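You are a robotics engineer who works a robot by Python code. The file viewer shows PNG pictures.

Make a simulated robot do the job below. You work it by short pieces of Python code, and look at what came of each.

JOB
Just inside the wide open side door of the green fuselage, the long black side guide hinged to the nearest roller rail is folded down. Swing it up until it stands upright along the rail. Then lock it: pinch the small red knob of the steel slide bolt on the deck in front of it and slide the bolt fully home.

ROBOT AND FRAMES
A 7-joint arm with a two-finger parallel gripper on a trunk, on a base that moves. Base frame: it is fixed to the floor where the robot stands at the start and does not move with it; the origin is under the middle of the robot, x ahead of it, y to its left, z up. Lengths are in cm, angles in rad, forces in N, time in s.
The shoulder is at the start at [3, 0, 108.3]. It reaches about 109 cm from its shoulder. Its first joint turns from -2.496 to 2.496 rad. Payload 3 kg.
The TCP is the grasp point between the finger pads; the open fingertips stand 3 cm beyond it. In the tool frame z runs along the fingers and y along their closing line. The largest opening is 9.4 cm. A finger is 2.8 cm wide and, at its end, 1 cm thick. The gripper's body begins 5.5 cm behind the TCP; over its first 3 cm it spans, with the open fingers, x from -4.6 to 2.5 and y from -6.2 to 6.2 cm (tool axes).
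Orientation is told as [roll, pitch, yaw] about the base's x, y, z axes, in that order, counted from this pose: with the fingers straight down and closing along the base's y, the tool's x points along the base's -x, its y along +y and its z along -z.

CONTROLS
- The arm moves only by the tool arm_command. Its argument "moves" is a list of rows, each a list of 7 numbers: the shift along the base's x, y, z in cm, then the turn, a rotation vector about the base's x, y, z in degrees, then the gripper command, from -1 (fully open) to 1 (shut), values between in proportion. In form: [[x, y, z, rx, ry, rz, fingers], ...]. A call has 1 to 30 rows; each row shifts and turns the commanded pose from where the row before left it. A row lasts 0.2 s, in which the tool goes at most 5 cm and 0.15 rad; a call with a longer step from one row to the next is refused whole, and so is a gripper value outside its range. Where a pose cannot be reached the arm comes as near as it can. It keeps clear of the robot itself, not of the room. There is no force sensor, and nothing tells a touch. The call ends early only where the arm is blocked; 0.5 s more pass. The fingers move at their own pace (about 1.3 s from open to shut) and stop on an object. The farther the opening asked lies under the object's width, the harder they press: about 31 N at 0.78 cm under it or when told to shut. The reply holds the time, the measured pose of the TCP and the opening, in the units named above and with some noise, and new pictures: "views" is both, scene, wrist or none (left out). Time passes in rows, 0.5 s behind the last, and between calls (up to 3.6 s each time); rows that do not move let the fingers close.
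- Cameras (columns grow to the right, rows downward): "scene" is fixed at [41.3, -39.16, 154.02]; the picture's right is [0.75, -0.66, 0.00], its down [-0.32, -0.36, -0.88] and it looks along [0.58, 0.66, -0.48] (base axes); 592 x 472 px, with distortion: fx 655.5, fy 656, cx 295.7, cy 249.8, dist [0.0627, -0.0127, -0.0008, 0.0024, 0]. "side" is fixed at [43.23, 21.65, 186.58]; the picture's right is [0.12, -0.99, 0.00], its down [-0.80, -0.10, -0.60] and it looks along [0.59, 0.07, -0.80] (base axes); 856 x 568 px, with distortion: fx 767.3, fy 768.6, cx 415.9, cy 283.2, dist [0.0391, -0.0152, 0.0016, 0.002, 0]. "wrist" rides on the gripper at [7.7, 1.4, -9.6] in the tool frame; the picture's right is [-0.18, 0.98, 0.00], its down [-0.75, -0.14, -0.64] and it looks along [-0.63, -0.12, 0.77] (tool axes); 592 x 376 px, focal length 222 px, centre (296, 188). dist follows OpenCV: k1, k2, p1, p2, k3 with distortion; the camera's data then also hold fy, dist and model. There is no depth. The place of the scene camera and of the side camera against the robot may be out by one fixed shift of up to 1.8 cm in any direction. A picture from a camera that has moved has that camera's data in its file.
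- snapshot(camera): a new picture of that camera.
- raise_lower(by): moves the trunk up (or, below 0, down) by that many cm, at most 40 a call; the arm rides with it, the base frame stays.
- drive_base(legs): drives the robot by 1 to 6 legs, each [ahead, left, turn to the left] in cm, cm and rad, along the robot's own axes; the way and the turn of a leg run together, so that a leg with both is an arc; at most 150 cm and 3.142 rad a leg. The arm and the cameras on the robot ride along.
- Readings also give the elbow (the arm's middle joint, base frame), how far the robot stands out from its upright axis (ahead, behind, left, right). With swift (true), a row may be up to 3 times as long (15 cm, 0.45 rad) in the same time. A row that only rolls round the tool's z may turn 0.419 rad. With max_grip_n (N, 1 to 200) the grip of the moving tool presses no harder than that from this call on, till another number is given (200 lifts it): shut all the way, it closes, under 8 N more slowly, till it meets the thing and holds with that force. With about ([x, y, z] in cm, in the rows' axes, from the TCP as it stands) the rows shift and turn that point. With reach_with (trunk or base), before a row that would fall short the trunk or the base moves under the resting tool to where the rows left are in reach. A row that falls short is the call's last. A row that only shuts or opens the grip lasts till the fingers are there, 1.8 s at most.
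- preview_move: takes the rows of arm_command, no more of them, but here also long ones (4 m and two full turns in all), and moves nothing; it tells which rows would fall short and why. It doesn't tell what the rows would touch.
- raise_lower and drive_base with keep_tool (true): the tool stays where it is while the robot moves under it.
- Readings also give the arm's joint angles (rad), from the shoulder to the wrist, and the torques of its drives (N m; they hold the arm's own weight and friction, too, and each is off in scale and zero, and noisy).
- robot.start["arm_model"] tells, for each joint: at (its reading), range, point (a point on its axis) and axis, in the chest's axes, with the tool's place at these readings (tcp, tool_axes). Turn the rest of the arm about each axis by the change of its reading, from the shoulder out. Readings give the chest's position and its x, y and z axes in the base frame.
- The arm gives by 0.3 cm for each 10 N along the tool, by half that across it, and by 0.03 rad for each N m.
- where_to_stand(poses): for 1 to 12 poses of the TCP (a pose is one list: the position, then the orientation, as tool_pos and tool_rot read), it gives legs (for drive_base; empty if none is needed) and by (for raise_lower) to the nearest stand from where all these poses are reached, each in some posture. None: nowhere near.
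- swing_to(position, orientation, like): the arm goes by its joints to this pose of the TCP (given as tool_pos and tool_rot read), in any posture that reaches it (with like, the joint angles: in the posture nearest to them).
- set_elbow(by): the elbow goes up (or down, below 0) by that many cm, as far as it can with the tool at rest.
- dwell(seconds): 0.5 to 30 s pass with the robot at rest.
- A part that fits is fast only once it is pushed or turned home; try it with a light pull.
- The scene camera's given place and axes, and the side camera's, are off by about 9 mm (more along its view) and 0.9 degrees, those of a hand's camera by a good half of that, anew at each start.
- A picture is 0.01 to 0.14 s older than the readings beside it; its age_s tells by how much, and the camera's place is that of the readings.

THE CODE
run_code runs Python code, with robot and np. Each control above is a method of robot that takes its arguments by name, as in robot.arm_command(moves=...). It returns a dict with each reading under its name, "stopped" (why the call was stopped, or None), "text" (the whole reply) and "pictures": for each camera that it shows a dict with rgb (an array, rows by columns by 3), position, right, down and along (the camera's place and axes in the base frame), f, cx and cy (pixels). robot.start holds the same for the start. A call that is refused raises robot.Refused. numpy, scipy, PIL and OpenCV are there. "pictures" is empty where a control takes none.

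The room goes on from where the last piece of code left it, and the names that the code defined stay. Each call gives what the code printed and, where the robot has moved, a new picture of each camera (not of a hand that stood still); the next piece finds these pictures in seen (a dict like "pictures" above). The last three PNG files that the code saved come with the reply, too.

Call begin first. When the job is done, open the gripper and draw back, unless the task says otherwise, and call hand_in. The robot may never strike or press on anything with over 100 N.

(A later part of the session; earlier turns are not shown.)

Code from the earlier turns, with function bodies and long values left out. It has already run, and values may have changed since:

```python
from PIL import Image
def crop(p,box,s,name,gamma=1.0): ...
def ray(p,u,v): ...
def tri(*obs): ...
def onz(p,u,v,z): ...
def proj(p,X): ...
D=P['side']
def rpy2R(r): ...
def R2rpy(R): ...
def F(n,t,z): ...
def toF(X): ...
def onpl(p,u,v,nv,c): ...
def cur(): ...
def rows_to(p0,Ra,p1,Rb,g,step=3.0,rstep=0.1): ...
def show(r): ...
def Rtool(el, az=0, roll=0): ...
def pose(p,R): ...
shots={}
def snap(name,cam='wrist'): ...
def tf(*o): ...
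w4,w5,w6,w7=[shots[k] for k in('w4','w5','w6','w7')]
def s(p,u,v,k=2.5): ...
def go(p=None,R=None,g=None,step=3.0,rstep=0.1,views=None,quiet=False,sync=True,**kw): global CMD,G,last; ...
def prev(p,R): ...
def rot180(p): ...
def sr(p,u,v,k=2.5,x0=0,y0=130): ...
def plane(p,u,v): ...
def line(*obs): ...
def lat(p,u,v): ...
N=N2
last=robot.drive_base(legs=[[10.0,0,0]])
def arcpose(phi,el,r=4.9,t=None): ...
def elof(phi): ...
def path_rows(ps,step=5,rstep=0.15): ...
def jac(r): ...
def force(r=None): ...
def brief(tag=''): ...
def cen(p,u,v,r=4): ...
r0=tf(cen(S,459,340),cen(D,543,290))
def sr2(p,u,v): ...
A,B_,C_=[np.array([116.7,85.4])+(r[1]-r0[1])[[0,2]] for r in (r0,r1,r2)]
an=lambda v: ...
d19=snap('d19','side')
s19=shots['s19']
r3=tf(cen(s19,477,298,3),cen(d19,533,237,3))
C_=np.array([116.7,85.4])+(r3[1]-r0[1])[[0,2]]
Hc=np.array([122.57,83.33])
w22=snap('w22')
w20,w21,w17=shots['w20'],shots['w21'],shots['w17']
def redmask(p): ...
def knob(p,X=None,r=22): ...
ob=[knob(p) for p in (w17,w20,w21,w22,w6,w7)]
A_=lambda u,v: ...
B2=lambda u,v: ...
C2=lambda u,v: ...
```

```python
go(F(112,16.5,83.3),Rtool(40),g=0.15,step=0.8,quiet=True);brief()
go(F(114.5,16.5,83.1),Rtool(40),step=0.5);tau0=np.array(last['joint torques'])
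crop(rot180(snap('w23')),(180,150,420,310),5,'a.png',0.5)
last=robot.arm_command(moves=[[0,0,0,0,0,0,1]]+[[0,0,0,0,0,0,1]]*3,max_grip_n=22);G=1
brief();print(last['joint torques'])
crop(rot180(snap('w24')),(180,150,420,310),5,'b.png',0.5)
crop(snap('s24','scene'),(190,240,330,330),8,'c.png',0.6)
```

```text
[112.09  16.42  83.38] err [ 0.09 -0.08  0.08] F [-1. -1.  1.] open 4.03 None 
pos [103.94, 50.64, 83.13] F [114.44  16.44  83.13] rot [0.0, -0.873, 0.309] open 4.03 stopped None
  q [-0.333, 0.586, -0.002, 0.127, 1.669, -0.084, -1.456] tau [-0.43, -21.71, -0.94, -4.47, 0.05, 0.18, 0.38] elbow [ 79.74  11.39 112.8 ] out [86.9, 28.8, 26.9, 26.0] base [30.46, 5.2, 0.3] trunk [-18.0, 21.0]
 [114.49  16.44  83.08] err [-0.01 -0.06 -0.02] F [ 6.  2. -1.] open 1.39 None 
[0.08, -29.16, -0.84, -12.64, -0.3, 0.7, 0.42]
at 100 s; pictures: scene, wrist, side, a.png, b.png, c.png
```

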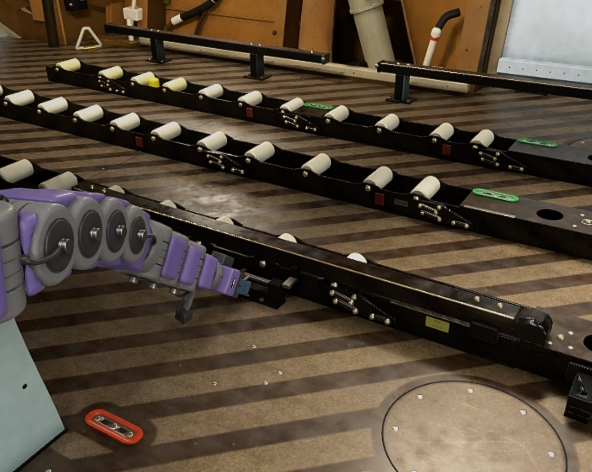

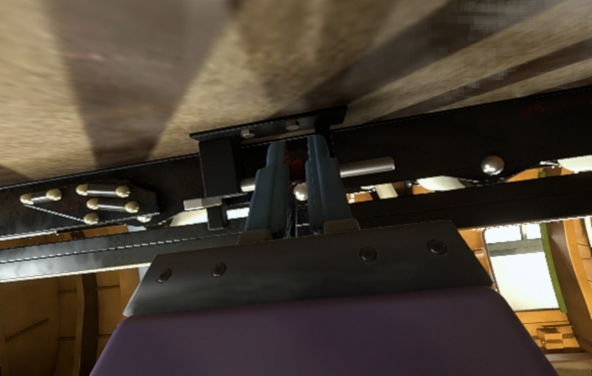

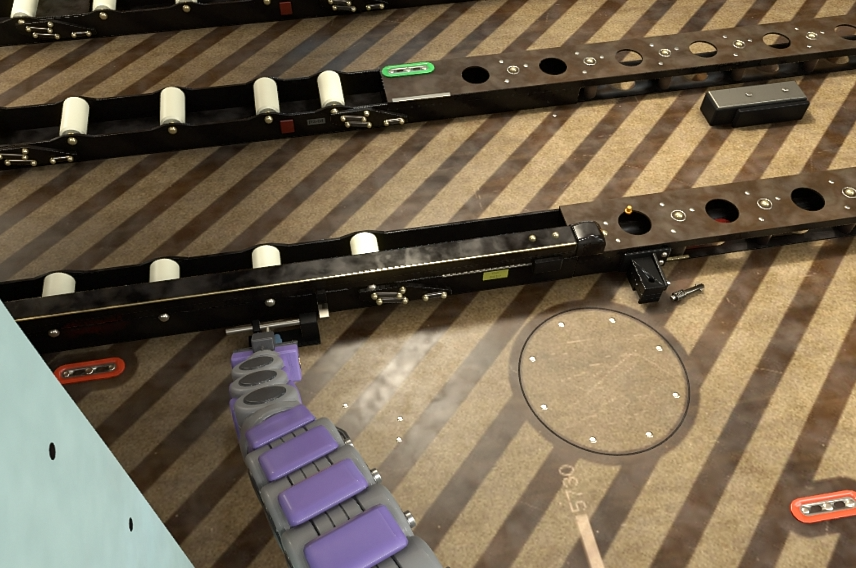

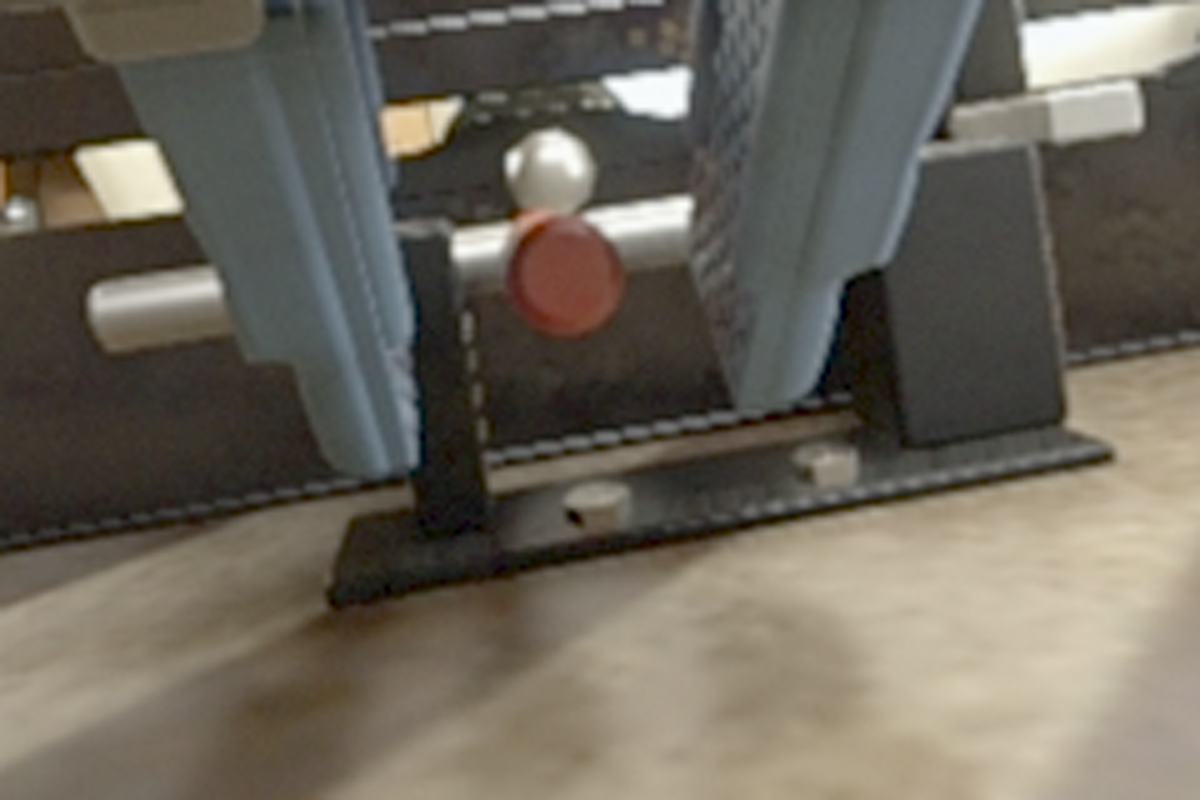

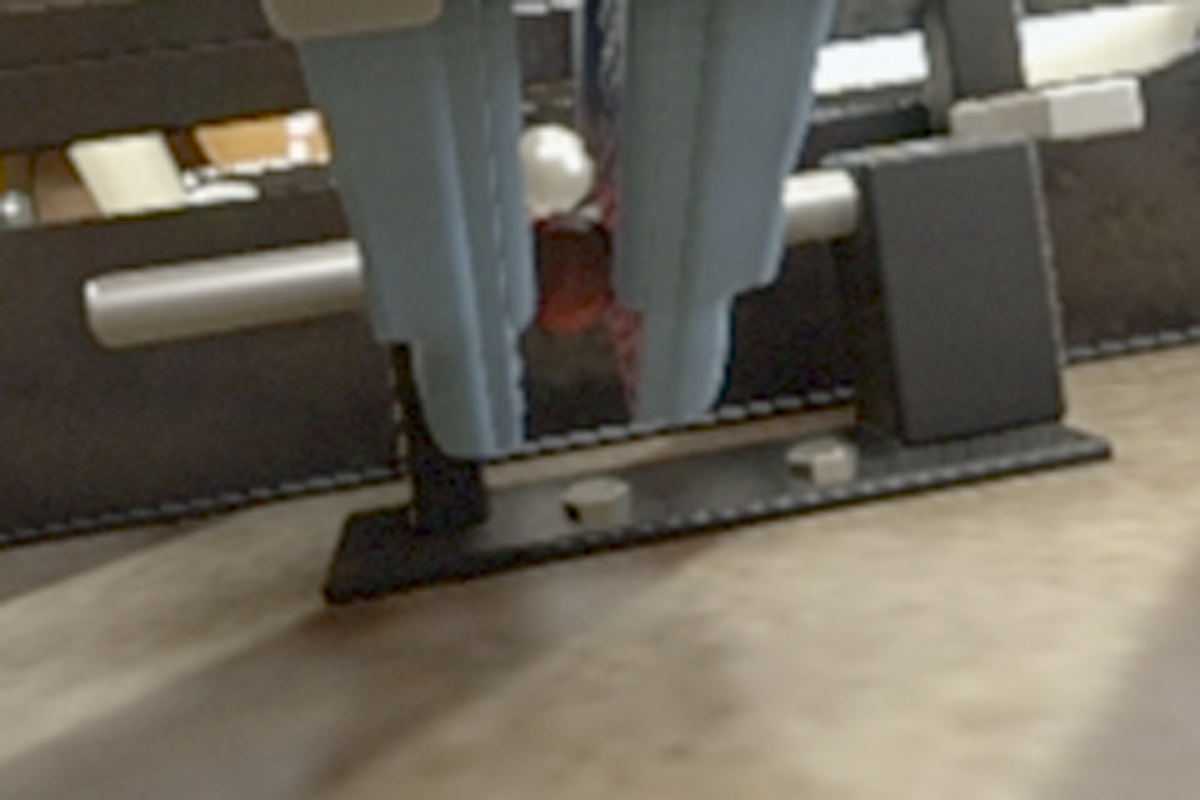

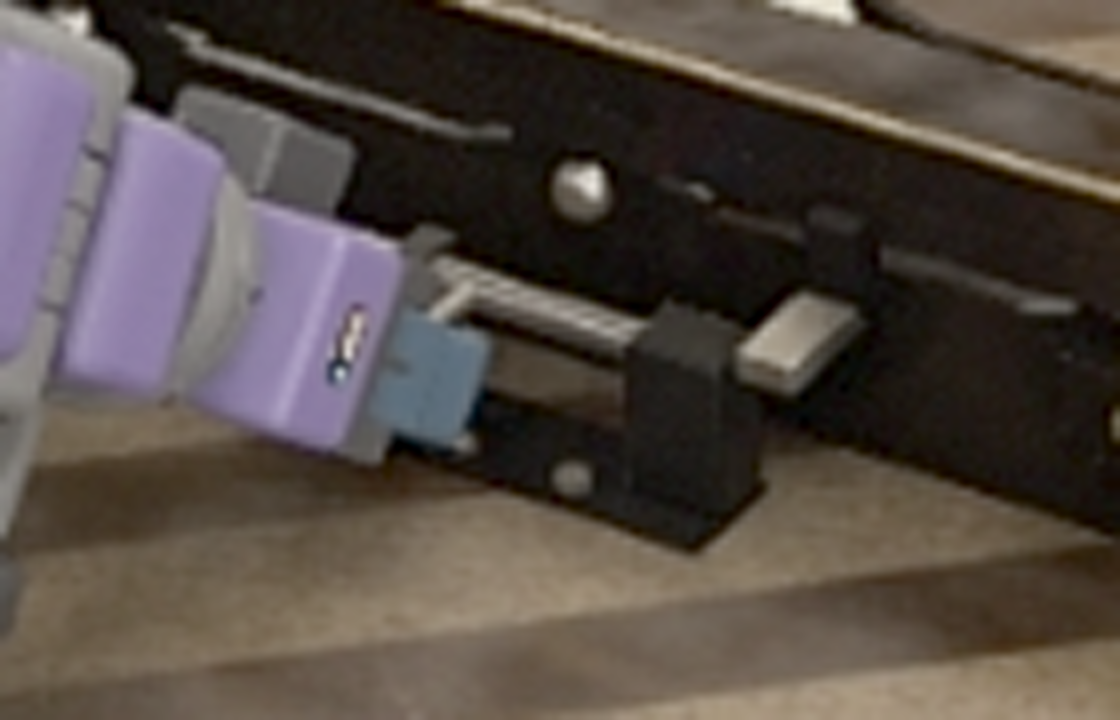

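```python
def side_force(): return (last['joint torques'][0]-tau0[0])/0.82
for t_ in (16.0,15.4,14.8,14.2,13.6,13.1,12.7,12.4,12.1,11.8,11.5,11.2):
    ok=go(F(114.5,t_,83.1),Rtool(40),step=0.25,quiet=True,sync=False);brief(t_);print('    side',round(side_force(),1),last['joint torques'],last['joint angles'])
    if not ok or abs(side_force())>16 or np.linalg.norm(force())>40:break
crop(rot180(snap('w25')),(150,150,420,310),5,'b.png',0.5)
crop(snap('s25','scene'),(190,240,330,330),8,'c.png',0.6)
```

```text
16.0 [114.5   16.18  83.01] err [-0.    0.18 -0.09] F [ 4. -3.  4.] open 1.39 None 
    side 3.3 [2.25, -33.0, 3.48, -14.61, -0.28, -2.34, 0.27] [-0.33, 0.585, 0.002, 0.129, 1.665, -0.082, -1.452]
15.4 [114.49  15.63  83.07] err [-0.01  0.23 -0.03] F [ 2. -4.  6.] open 1.39 None 
    side 4.0 [2.81, -34.05, 3.09, -15.92, -0.07, -3.13, 0.2] [-0.339, 0.583, 0.01, 0.133, 1.627, -0.077, -1.419]
14.8 [114.59  14.93  82.99] err [ 0.09  0.13 -0.11] F [ 5. -4.  4.] open 1.39 None 
    side 4.2 [3.05, -33.51, 4.79, -15.06, -0.33, -3.31, 0.42] [-0.351, 0.579, 0.028, 0.138, 1.578, -0.072, -1.377]
14.2 [114.66  14.15  83.06] err [ 0.16 -0.05 -0.04] F [-1. -4.  4.] open 1.39 None 
    side 3.3 [2.26, -26.8, 2.73, -8.37, 0.07, -2.54, 0.28] [-0.384, 0.578, 0.058, 0.143, 1.508, -0.063, -1.316]
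13.6 [114.48  13.65  83.09] err [-0.02  0.05 -0.01] F [ 6. -3. -0.] open 1.39 None 
    side 2.9 [1.96, -27.22, 3.33, -11.24, -0.06, -2.73, 0.36] [-0.403, 0.578, 0.077, 0.143, 1.473, -0.058, -1.288]
13.1 [114.55  13.11  83.01] err [ 0.05  0.01 -0.09] F [11. -2. -4.] open 1.39 None 
    side 3.1 [2.13, -27.73, 3.91, -12.98, -0.12, -2.83, 0.35] [-0.426, 0.578, 0.096, 0.145, 1.445, -0.051, -1.269]
12.7 [114.49  12.71  83.02] err [-0.01  0.01 -0.08] F [ 5. -4.  0.] open 1.39 None 
    side 3.6 [2.54, -25.8, 3.53, -10.44, 0.09, -3.42, 0.35] [-0.457, 0.578, 0.124, 0.145, 1.419, -0.044, -1.248]
12.4 [114.57  12.36  83.  ] err [ 0.07 -0.04 -0.1 ] F [15. -2. -4.] open 1.39 None 
    side 3.9 [2.77, -30.97, 4.73, -16.84, -0.07, -3.76, 0.35] [-0.454, 0.579, 0.124, 0.143, 1.417, -0.044, -1.248]
12.1 [114.57  12.36  83.  ] err [ 0.07  0.26 -0.1 ] F [-10. -13.  15.] open 1.39 None 
    side 9.6 [7.43, -25.39, 9.85, -7.49, 0.25, -7.88, 0.2] [-0.485, 0.579, 0.145, 0.143, 1.401, -0.038, -1.236]
11.8 [114.57  12.36  83.  ] err [ 0.07  0.56 -0.1 ] F [-12. -18.  18.] open 1.39 None 
    side 14.2 [11.18, -24.22, 15.78, -7.23, 0.3, -11.04, 0.17] [-0.497, 0.579, 0.155, 0.143, 1.395, -0.035, -1.23]
OFF by [ 0.08  0.84 -0.1 ] 0.006
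11.5 [114.58  12.34  83.  ] err [ 0.08  0.84 -0.1 ] F [ -9. -26.  16.] open 1.39 None 
    side 18.7 [14.89, -19.73, 24.6, -7.7, 0.08, -15.53, 0.23] [-0.499, 0.581, 0.159, 0.141, 1.393, -0.031, -1.229]
at 108 s; pictures: scene, wrist, side, b.png, c.png
```

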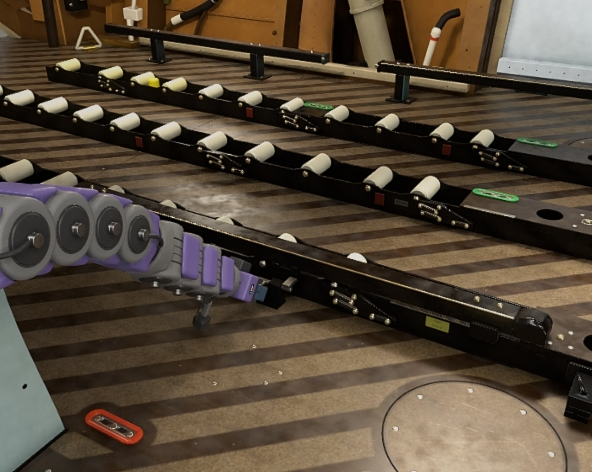

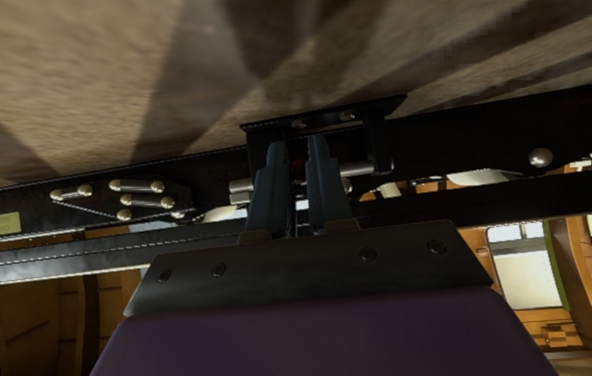

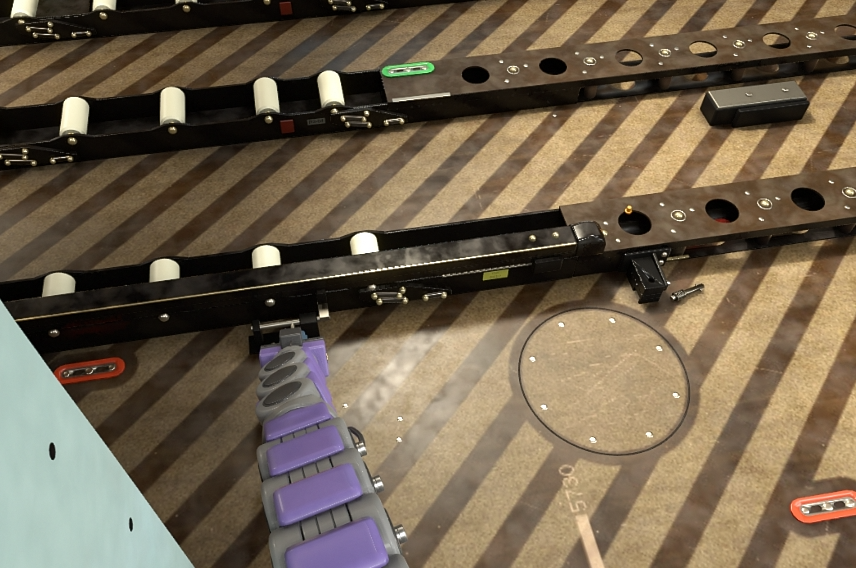

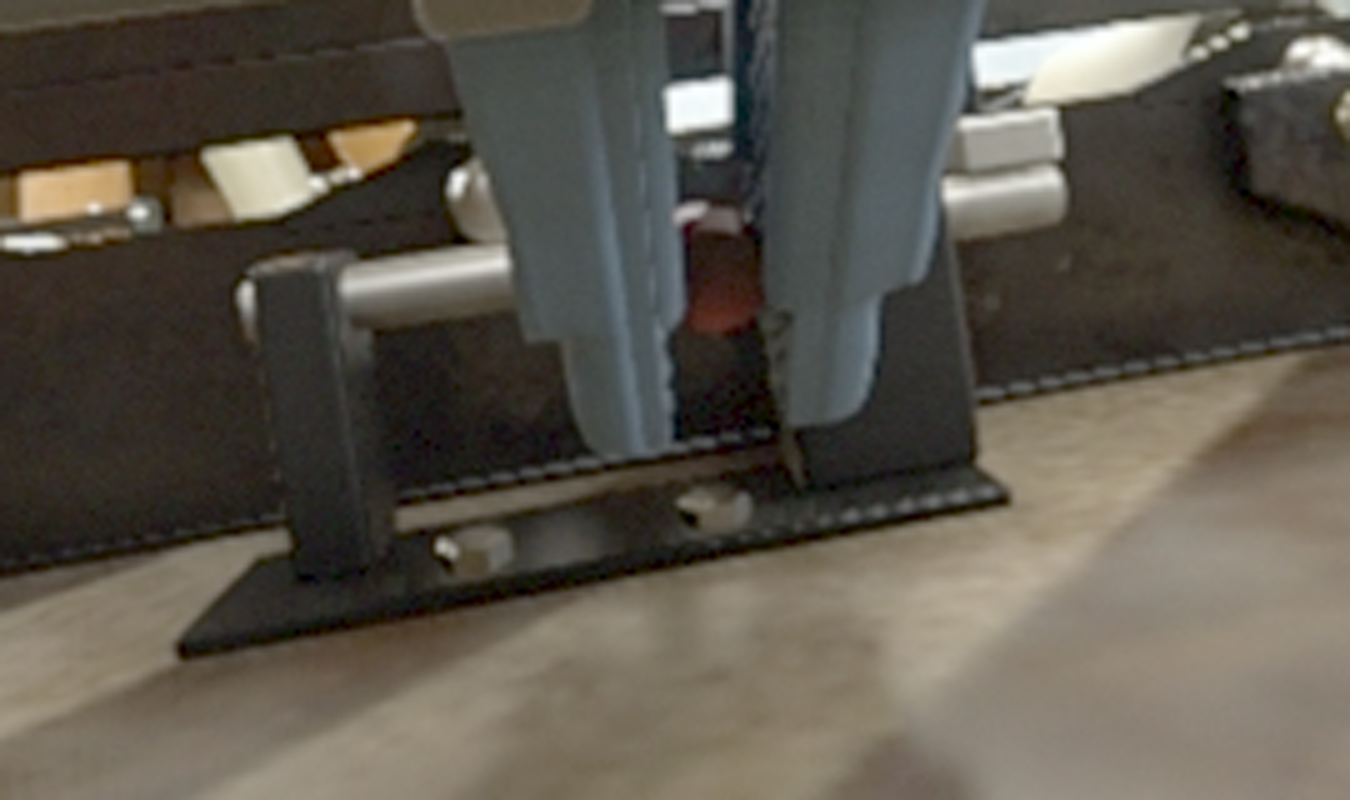

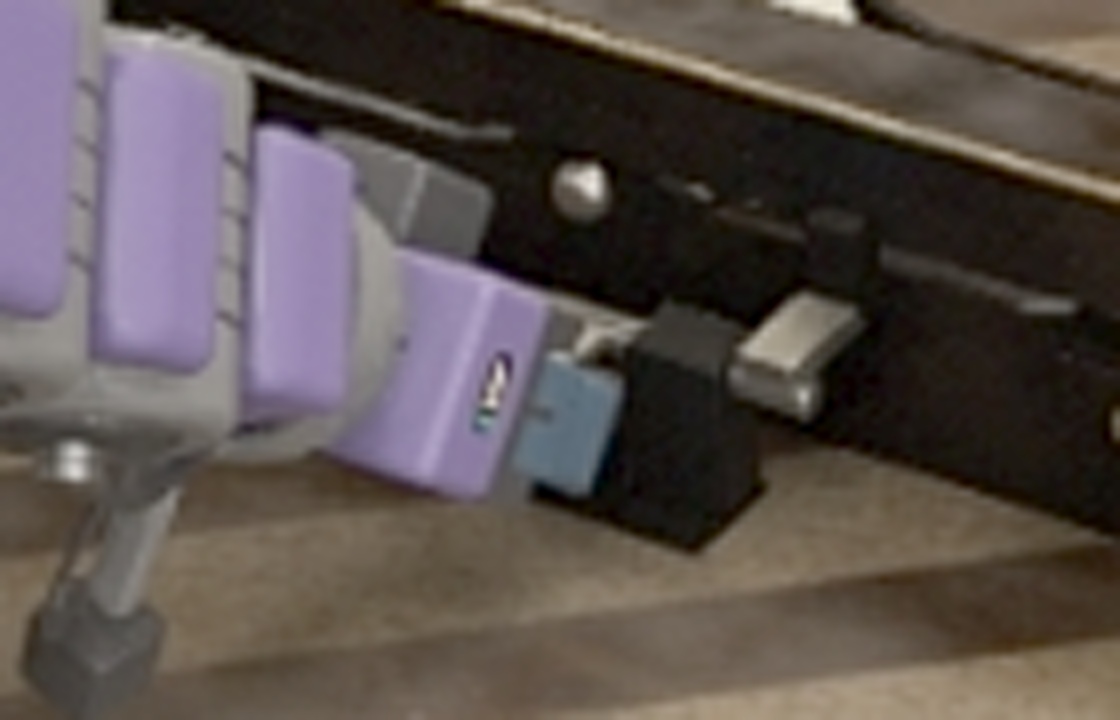

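```python
go(F(114.5,12.2,83.05),Rtool(40),step=0.25,quiet=True,sync=False);brief();print(side_force())
last=robot.arm_command(moves=[[0,0,0,0,0,0,0.1]]*4);G=0.1;brief()
go(F(110,12.3,84),Rtool(40),step=0.7,quiet=True);brief()
go(F(108,10,86),Rtool(40),g=-1,step=1);
last=robot.dwell(seconds=1.0)
crop(rot180(snap('w26')),(150,150,420,310),5,'a.png',0.5)
k=knob(shots['w26'],F(115.8,12.4,82.2));print(toF(onpl(*k,N,115.65)))
go(F(92,-4,98),Rtool(45),step=2)
crop(snap('s27','scene'),(190,240,330,330),8,'b.png',0.6)
crop(snap('d27','side'),(200,270,360,370),8,'c.png',0.6)
```

```text
[114.57  12.36  83.  ] err [ 0.07  0.16 -0.05] F [ -6. -13.  10.] open 1.39 None 
10.121951219512196
 [114.59  11.98  82.97] err [ 0.09 -0.22 -0.08] F [ 2. -0. -2.] open 4.29 None 
 [109.99  12.14  83.87] err [-0.01 -0.16 -0.13] F [ 9. -3. -8.] open 4.29 None 
pos [99.87, 42.1, 85.94] F [107.96   9.55  85.94] rot [0.006, -0.874, 0.308] open 9.4 stopped None
  q [-1.171, 0.604, 0.597, 0.138, 1.342, 0.056, -1.175] tau [-0.83, -12.77, 1.6, -4.83, 0.6, 0.11, 0.33] elbow [ 71.75  12.28 114.81] out [80.5, 28.7, 27.3, 26.0] base [30.47, 5.19, 0.3] trunk [-18.0, 21.0]
[115.65  12.64  82.19]
clock: 115.8
tool_pos: [99.93, 42.46, 85.96]
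tool_rot: [0.006, -0.873, 0.307]
opening: 9.4
joint angles: [-1.147, 0.592, 0.586, 0.147, 1.473, 0.049, -1.339]
joint torques: [0.33, -12.03, 1.85, -4.87, 0.53, 0.04, 0.37]
elbow: [64.83, 33.28, 115.4]
joints allow a turn about the tool's z of: [5.76, -2.269]
trunk travel left (down, up): [-18.0, 21.0]
robot x, y, heading: [30.46, 5.2, 0.3]
stands out: [80.4, 28.8, 27.1, 26.0]
chest position: [30.76, 5.67, 117.28]
chest axes: [[0.9542, 0.299, -0.0028], [-0.299, 0.9542, -0.0023], [0.0019, 0.0031, 1.0]]
stopped in row 1: the arm was blocked; the commanded pose is now the measured one
OFF by [ 16.13  13.88 -12.04] 0.088
pos [99.93, 42.46, 85.96] F [108.13   9.88  85.96] rot [0.006, -0.873, 0.307] open 9.4 stopped stopped in row 1: the arm was blocked; the commanded pose is now the measured one
  q [-1.147, 0.592, 0.586, 0.147, 1.473, 0.049, -1.339] tau [0.33, -12.03, 1.85, -4.87, 0.53, 0.04, 0.37] elbow [ 71.9   11.87 115.4 ] out [80.4, 28.8, 27.1, 26.0] base [30.46, 5.2, 0.3] trunk [-18.0, 21.0]
at 116 s; pictures: scene, wrist, side, a.png, b.png, c.png
```

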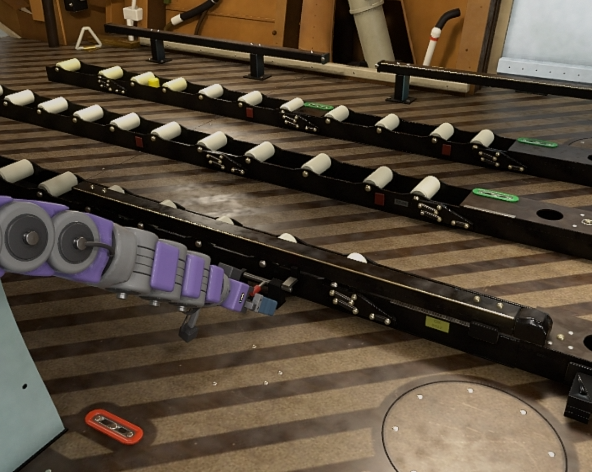

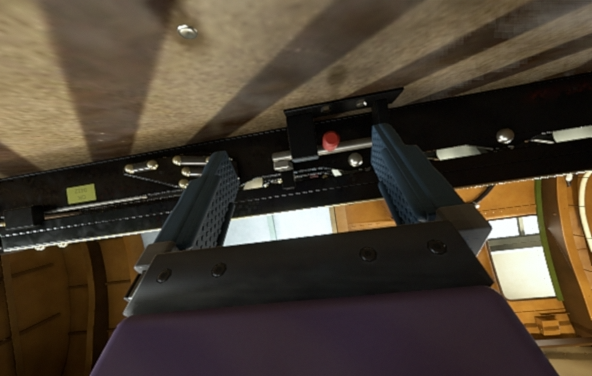

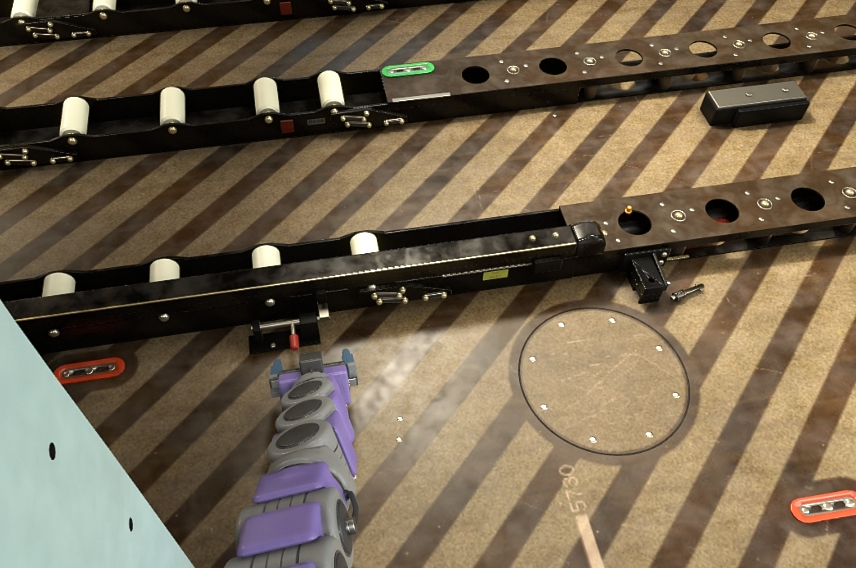

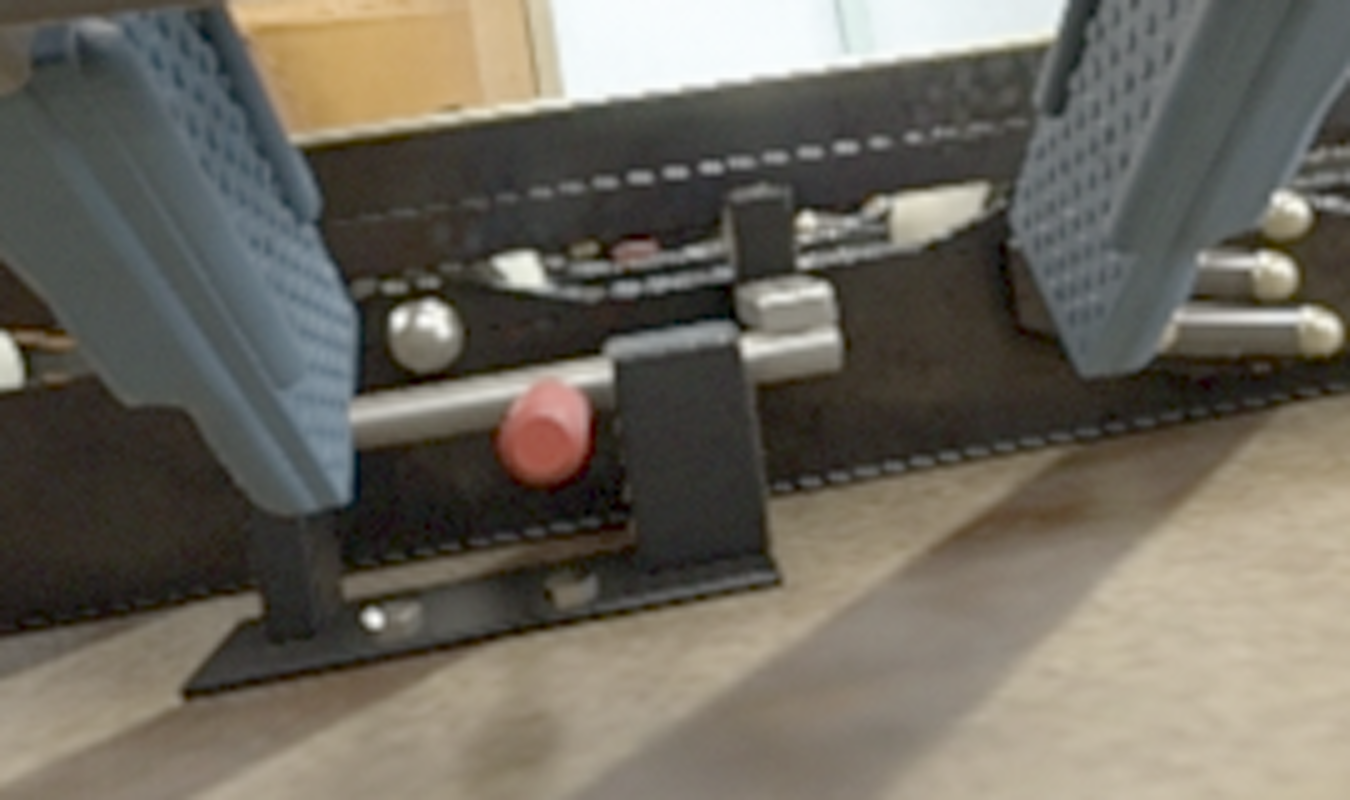

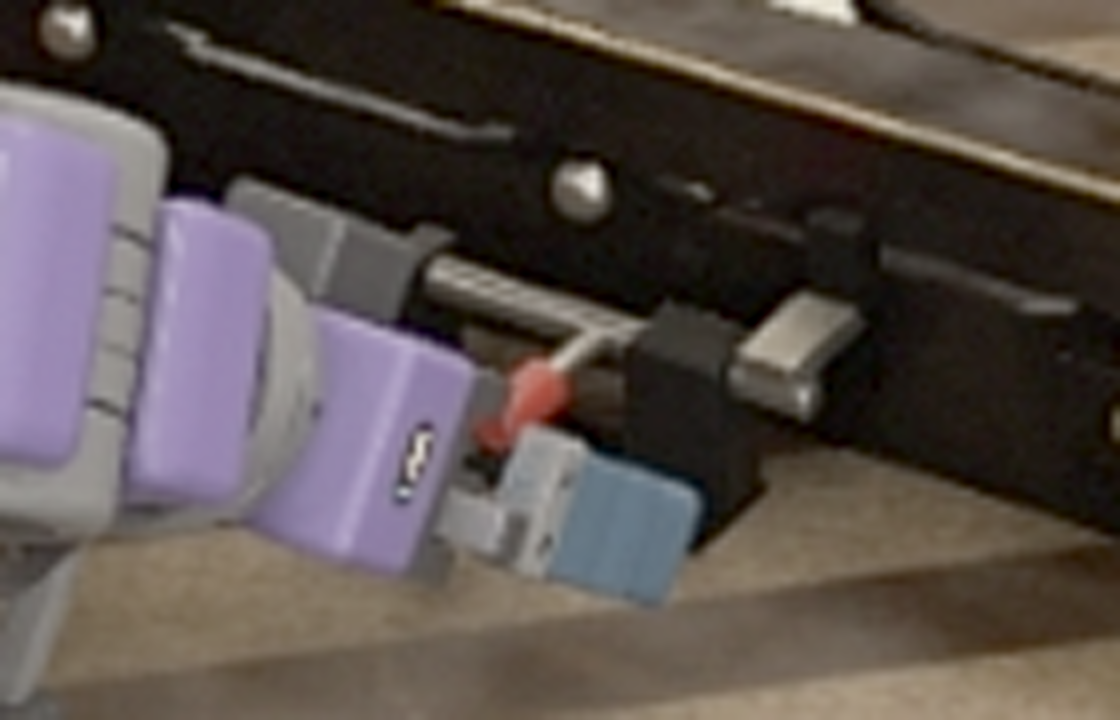

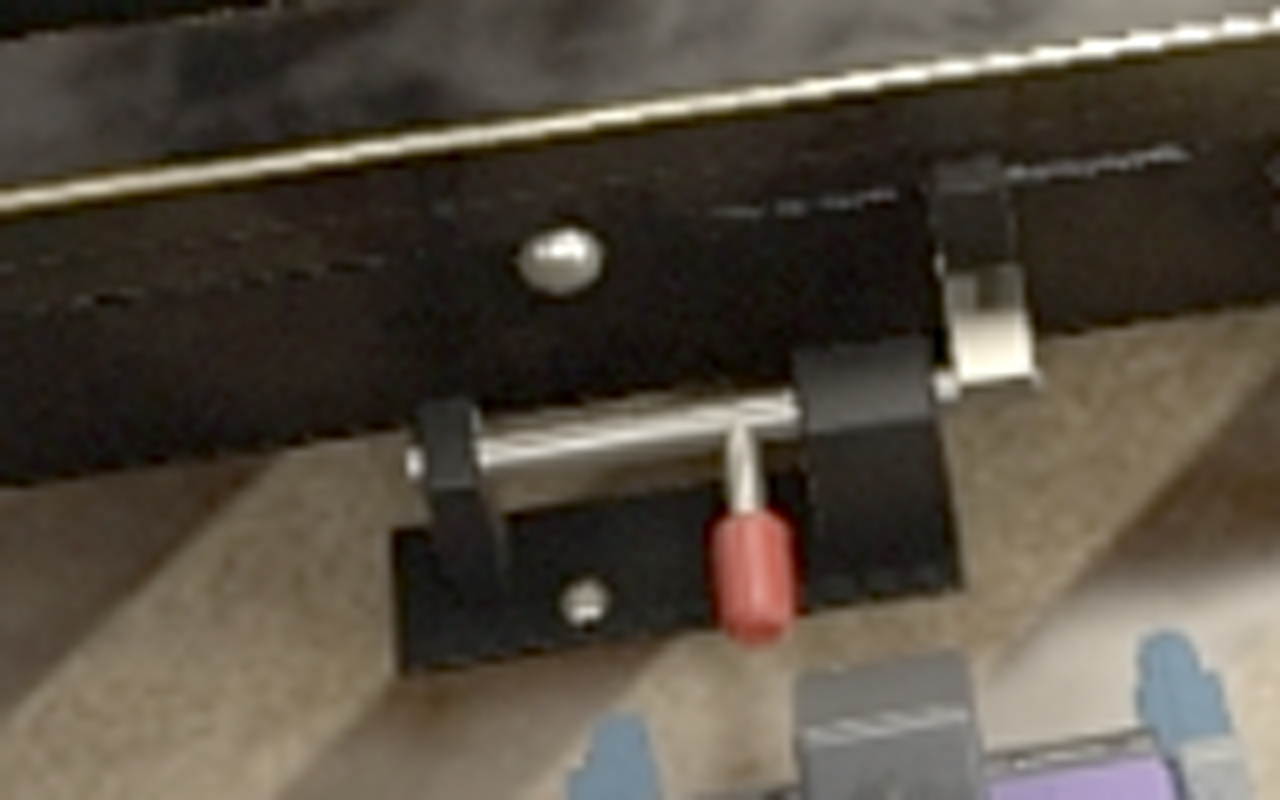

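```python
last=robot.drive_base(legs=[[-4.0,-9.0,0]]);CMD=None;show(last)
last=robot.set_elbow(by=4);CMD=None;show(last)
```

```text
pos [97.51, 35.53, 85.57] F [103.7    4.02  85.57] rot [-0.03, -0.874, 0.336] open 9.4 stopped None
  q [-1.15, 0.593, 0.585, 0.147, 1.473, 0.047, -1.337] tau [4.04, -11.27, 2.12, -3.32, 0.66, -2.58, 0.26] elbow [ 67.9    4.54 115.29] out [80.4, 28.9, 29.9, 26.0] base [28.96, -3.88, 0.307] trunk [-18.0, 21.0]
pos [98.63, 32.97, 86.07] F [103.99   1.24  86.07] rot [0.02, -0.873, 0.297] open 9.4 stopped None
  q [-0.976, 0.548, 0.496, 0.197, 2.721, 0.049, -2.69] tau [-1.85, -18.44, -3.48, -0.15, 0.43, 2.07, 0.37] elbow [ 70.27   3.02 117.89] out [80.4, 29.3, 26.4, 26.4] base [28.95, -3.71, 0.302] trunk [-18.0, 21.0]
at 119 s; pictures: scene, wrist, side
```

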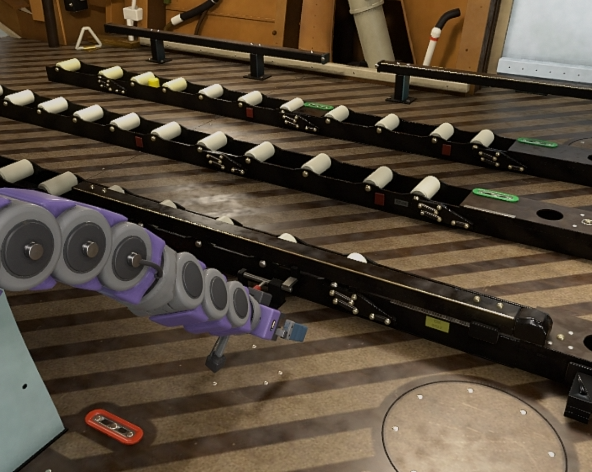

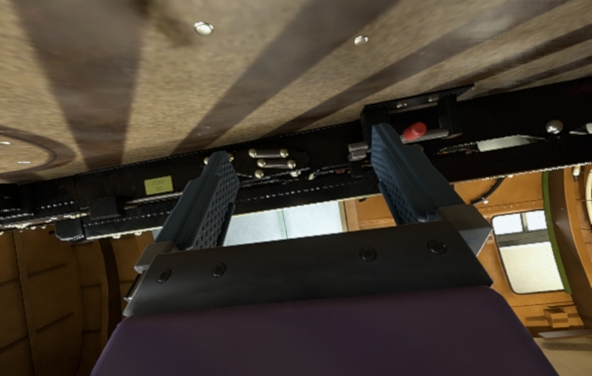

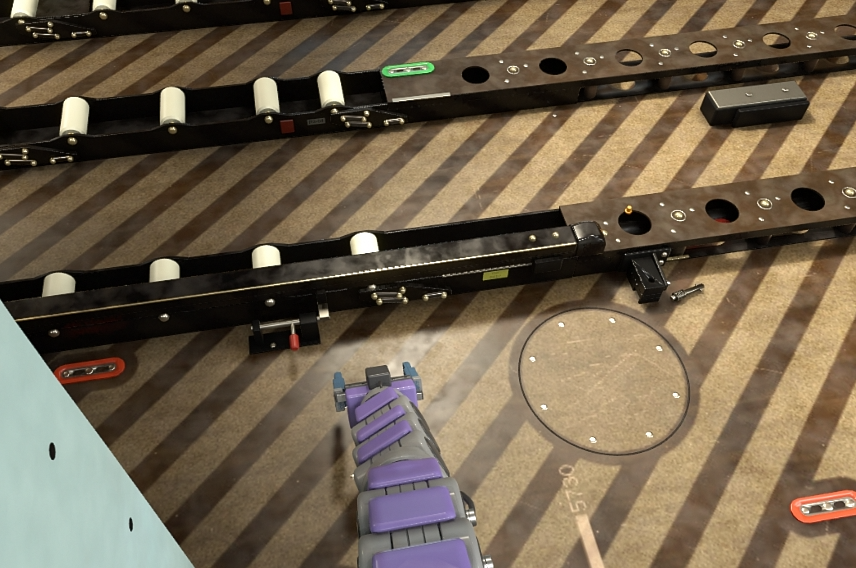

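```python
last=robot.dwell(seconds=1.0);show(last)
last=robot.raise_lower(by=10);show(last)
last=robot.drive_base(legs=[[-18.0,0,0]]);CMD=None
last=robot.dwell(seconds=3.0);show(last)
s28=snap('s28','scene');d28=snap('d28','side')
crop(d28,(200,270,360,370),8,'c.png',0.6)
crop(s28,(40,160,592,400),2.6,'b.png',0.6)
r4=tf(cen(s28,477,298,3),cen(d28,533,237,3));C_=np.array([116.7,85.4])+(r4[1]-r0[1])[[0,2]]
print('guide turn',an(C_-Hc)-an(A-Hc))
def kn(p,u,v):
    yy,xx=np.nonzero(redmask(p));k=np.hypot(xx-u,yy-v)<12;return (p,xx[k].mean(),yy[k].mean())
k0=onz(*kn(d19,269,346),84.3);k1=onz(*kn(d28,294,342),84.3);print('bolt travel',toF(k1-k0))
df=np.abs(d28['rgb'].astype(int)-D['rgb']).max(2);Image.fromarray(np.clip(df*3,0,255).astype(np.uint8)).save('a.png')
```

```text
pos [98.11, 34.5, 85.89] F [103.96   2.86  85.89] rot [0.002, -0.873, 0.314] open 9.4 stopped None
  q [-0.976, 0.548, 0.496, 0.197, 2.719, 0.051, -2.69] tau [1.53, -12.74, 1.56, -6.07, 0.54, 0.4, 0.34] elbow [ 69.92   3.37 117.59] out [80.4, 29.1, 26.5, 26.1] base [29.35, -3.42, 0.304] trunk [-19.0, 20.0]
pos [98.09, 34.3, 95.82] F [103.88   2.67  95.82] rot [0.003, -0.871, 0.311] open 9.4 stopped None
  q [-0.977, 0.546, 0.497, 0.199, 2.724, 0.051, -2.698] tau [0.87, -13.86, 0.61, -4.93, 0.45, 0.8, 0.32] elbow [ 70.     3.1  127.88] out [80.4, 29.1, 26.5, 26.2] base [29.06, -3.76, 0.305] trunk [-29.0, 10.0]
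pos [81.03, 28.12, 95.89] F [85.75  2.   95.89] rot [0.007, -0.874, 0.305] open 9.4 stopped None
  q [-0.974, 0.545, 0.499, 0.199, 2.723, 0.051, -2.7] tau [0.01, -14.16, -0.06, -4.28, 0.54, 0.94, 0.34] elbow [ 52.13   2.66 127.71] out [80.4, 28.7, 26.4, 26.1] base [12.22, -9.1, 0.304] trunk [-28.9, 10.1]
guide turn 91.5731343577612
bolt travel [ 0.01 -3.94  0.  ]
at 127 s; pictures: scene, wrist, side, c.png, b.png, a.png
```

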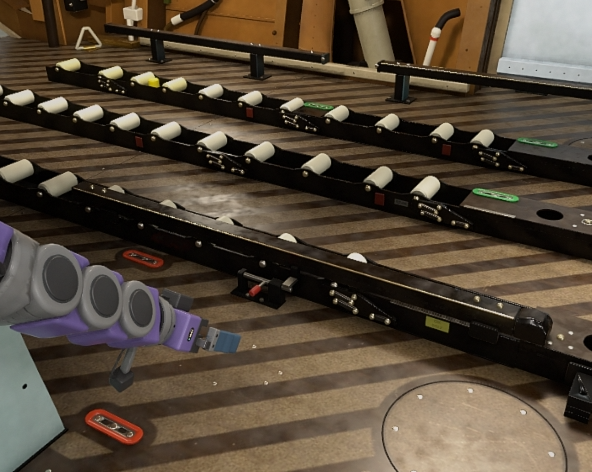

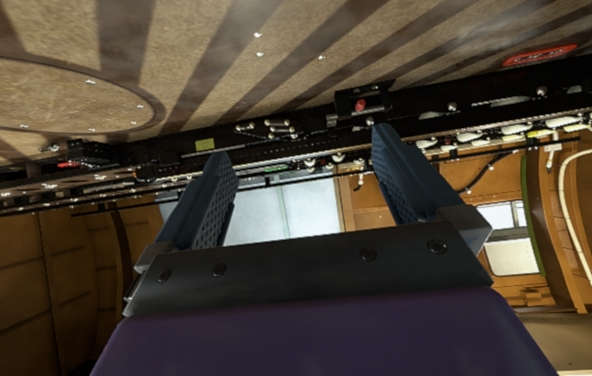

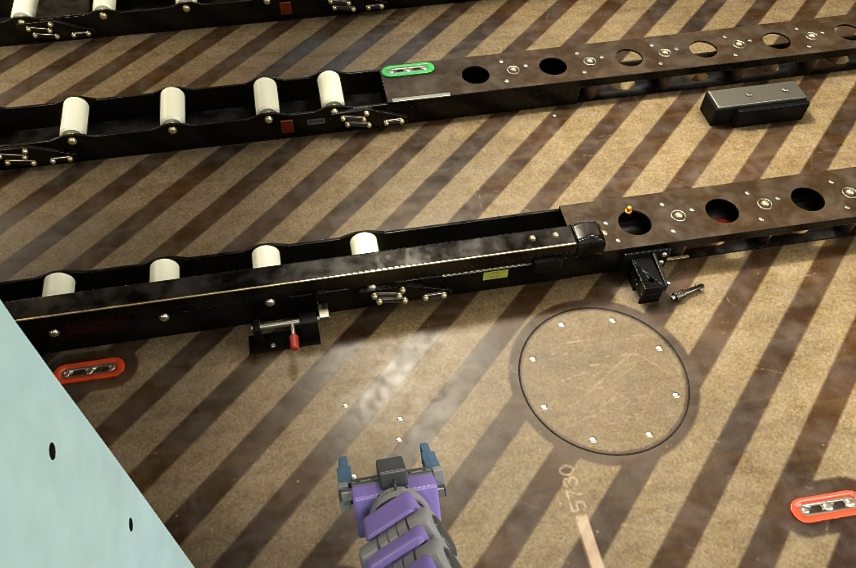

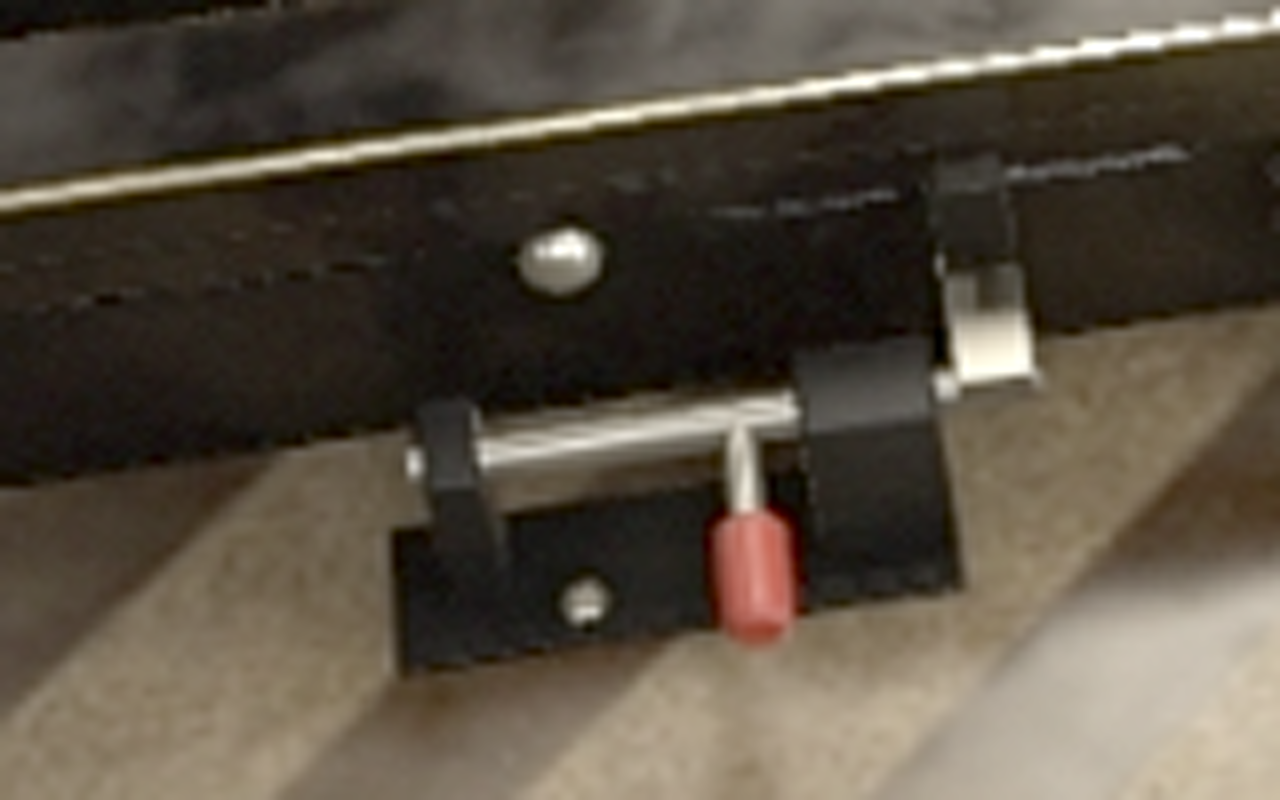

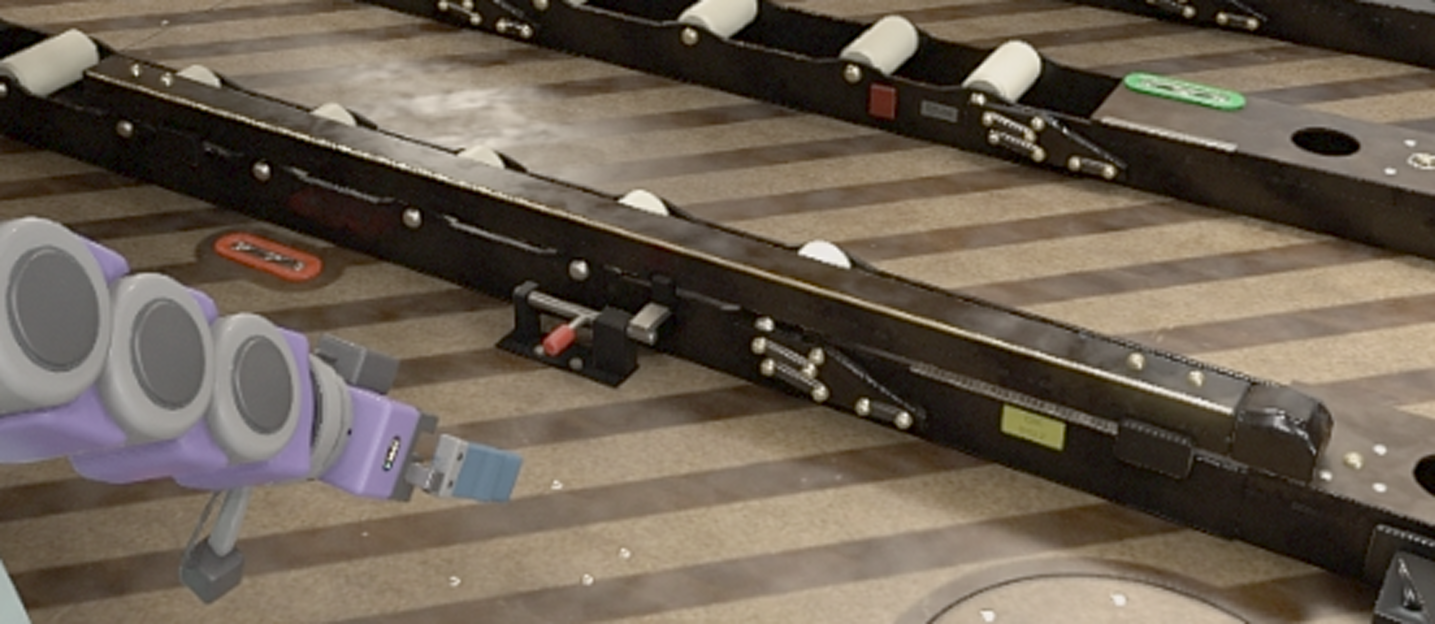

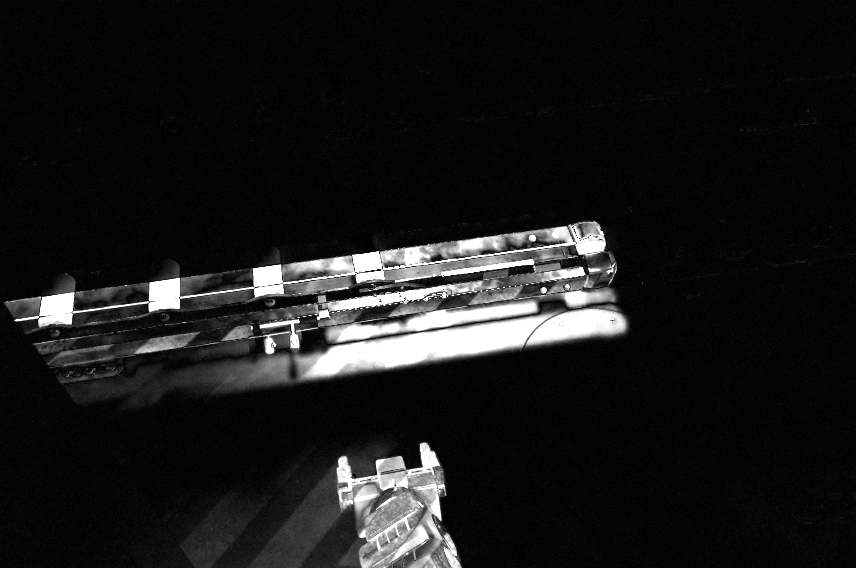

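Request:
hand_in()

```text
Handed in.
```

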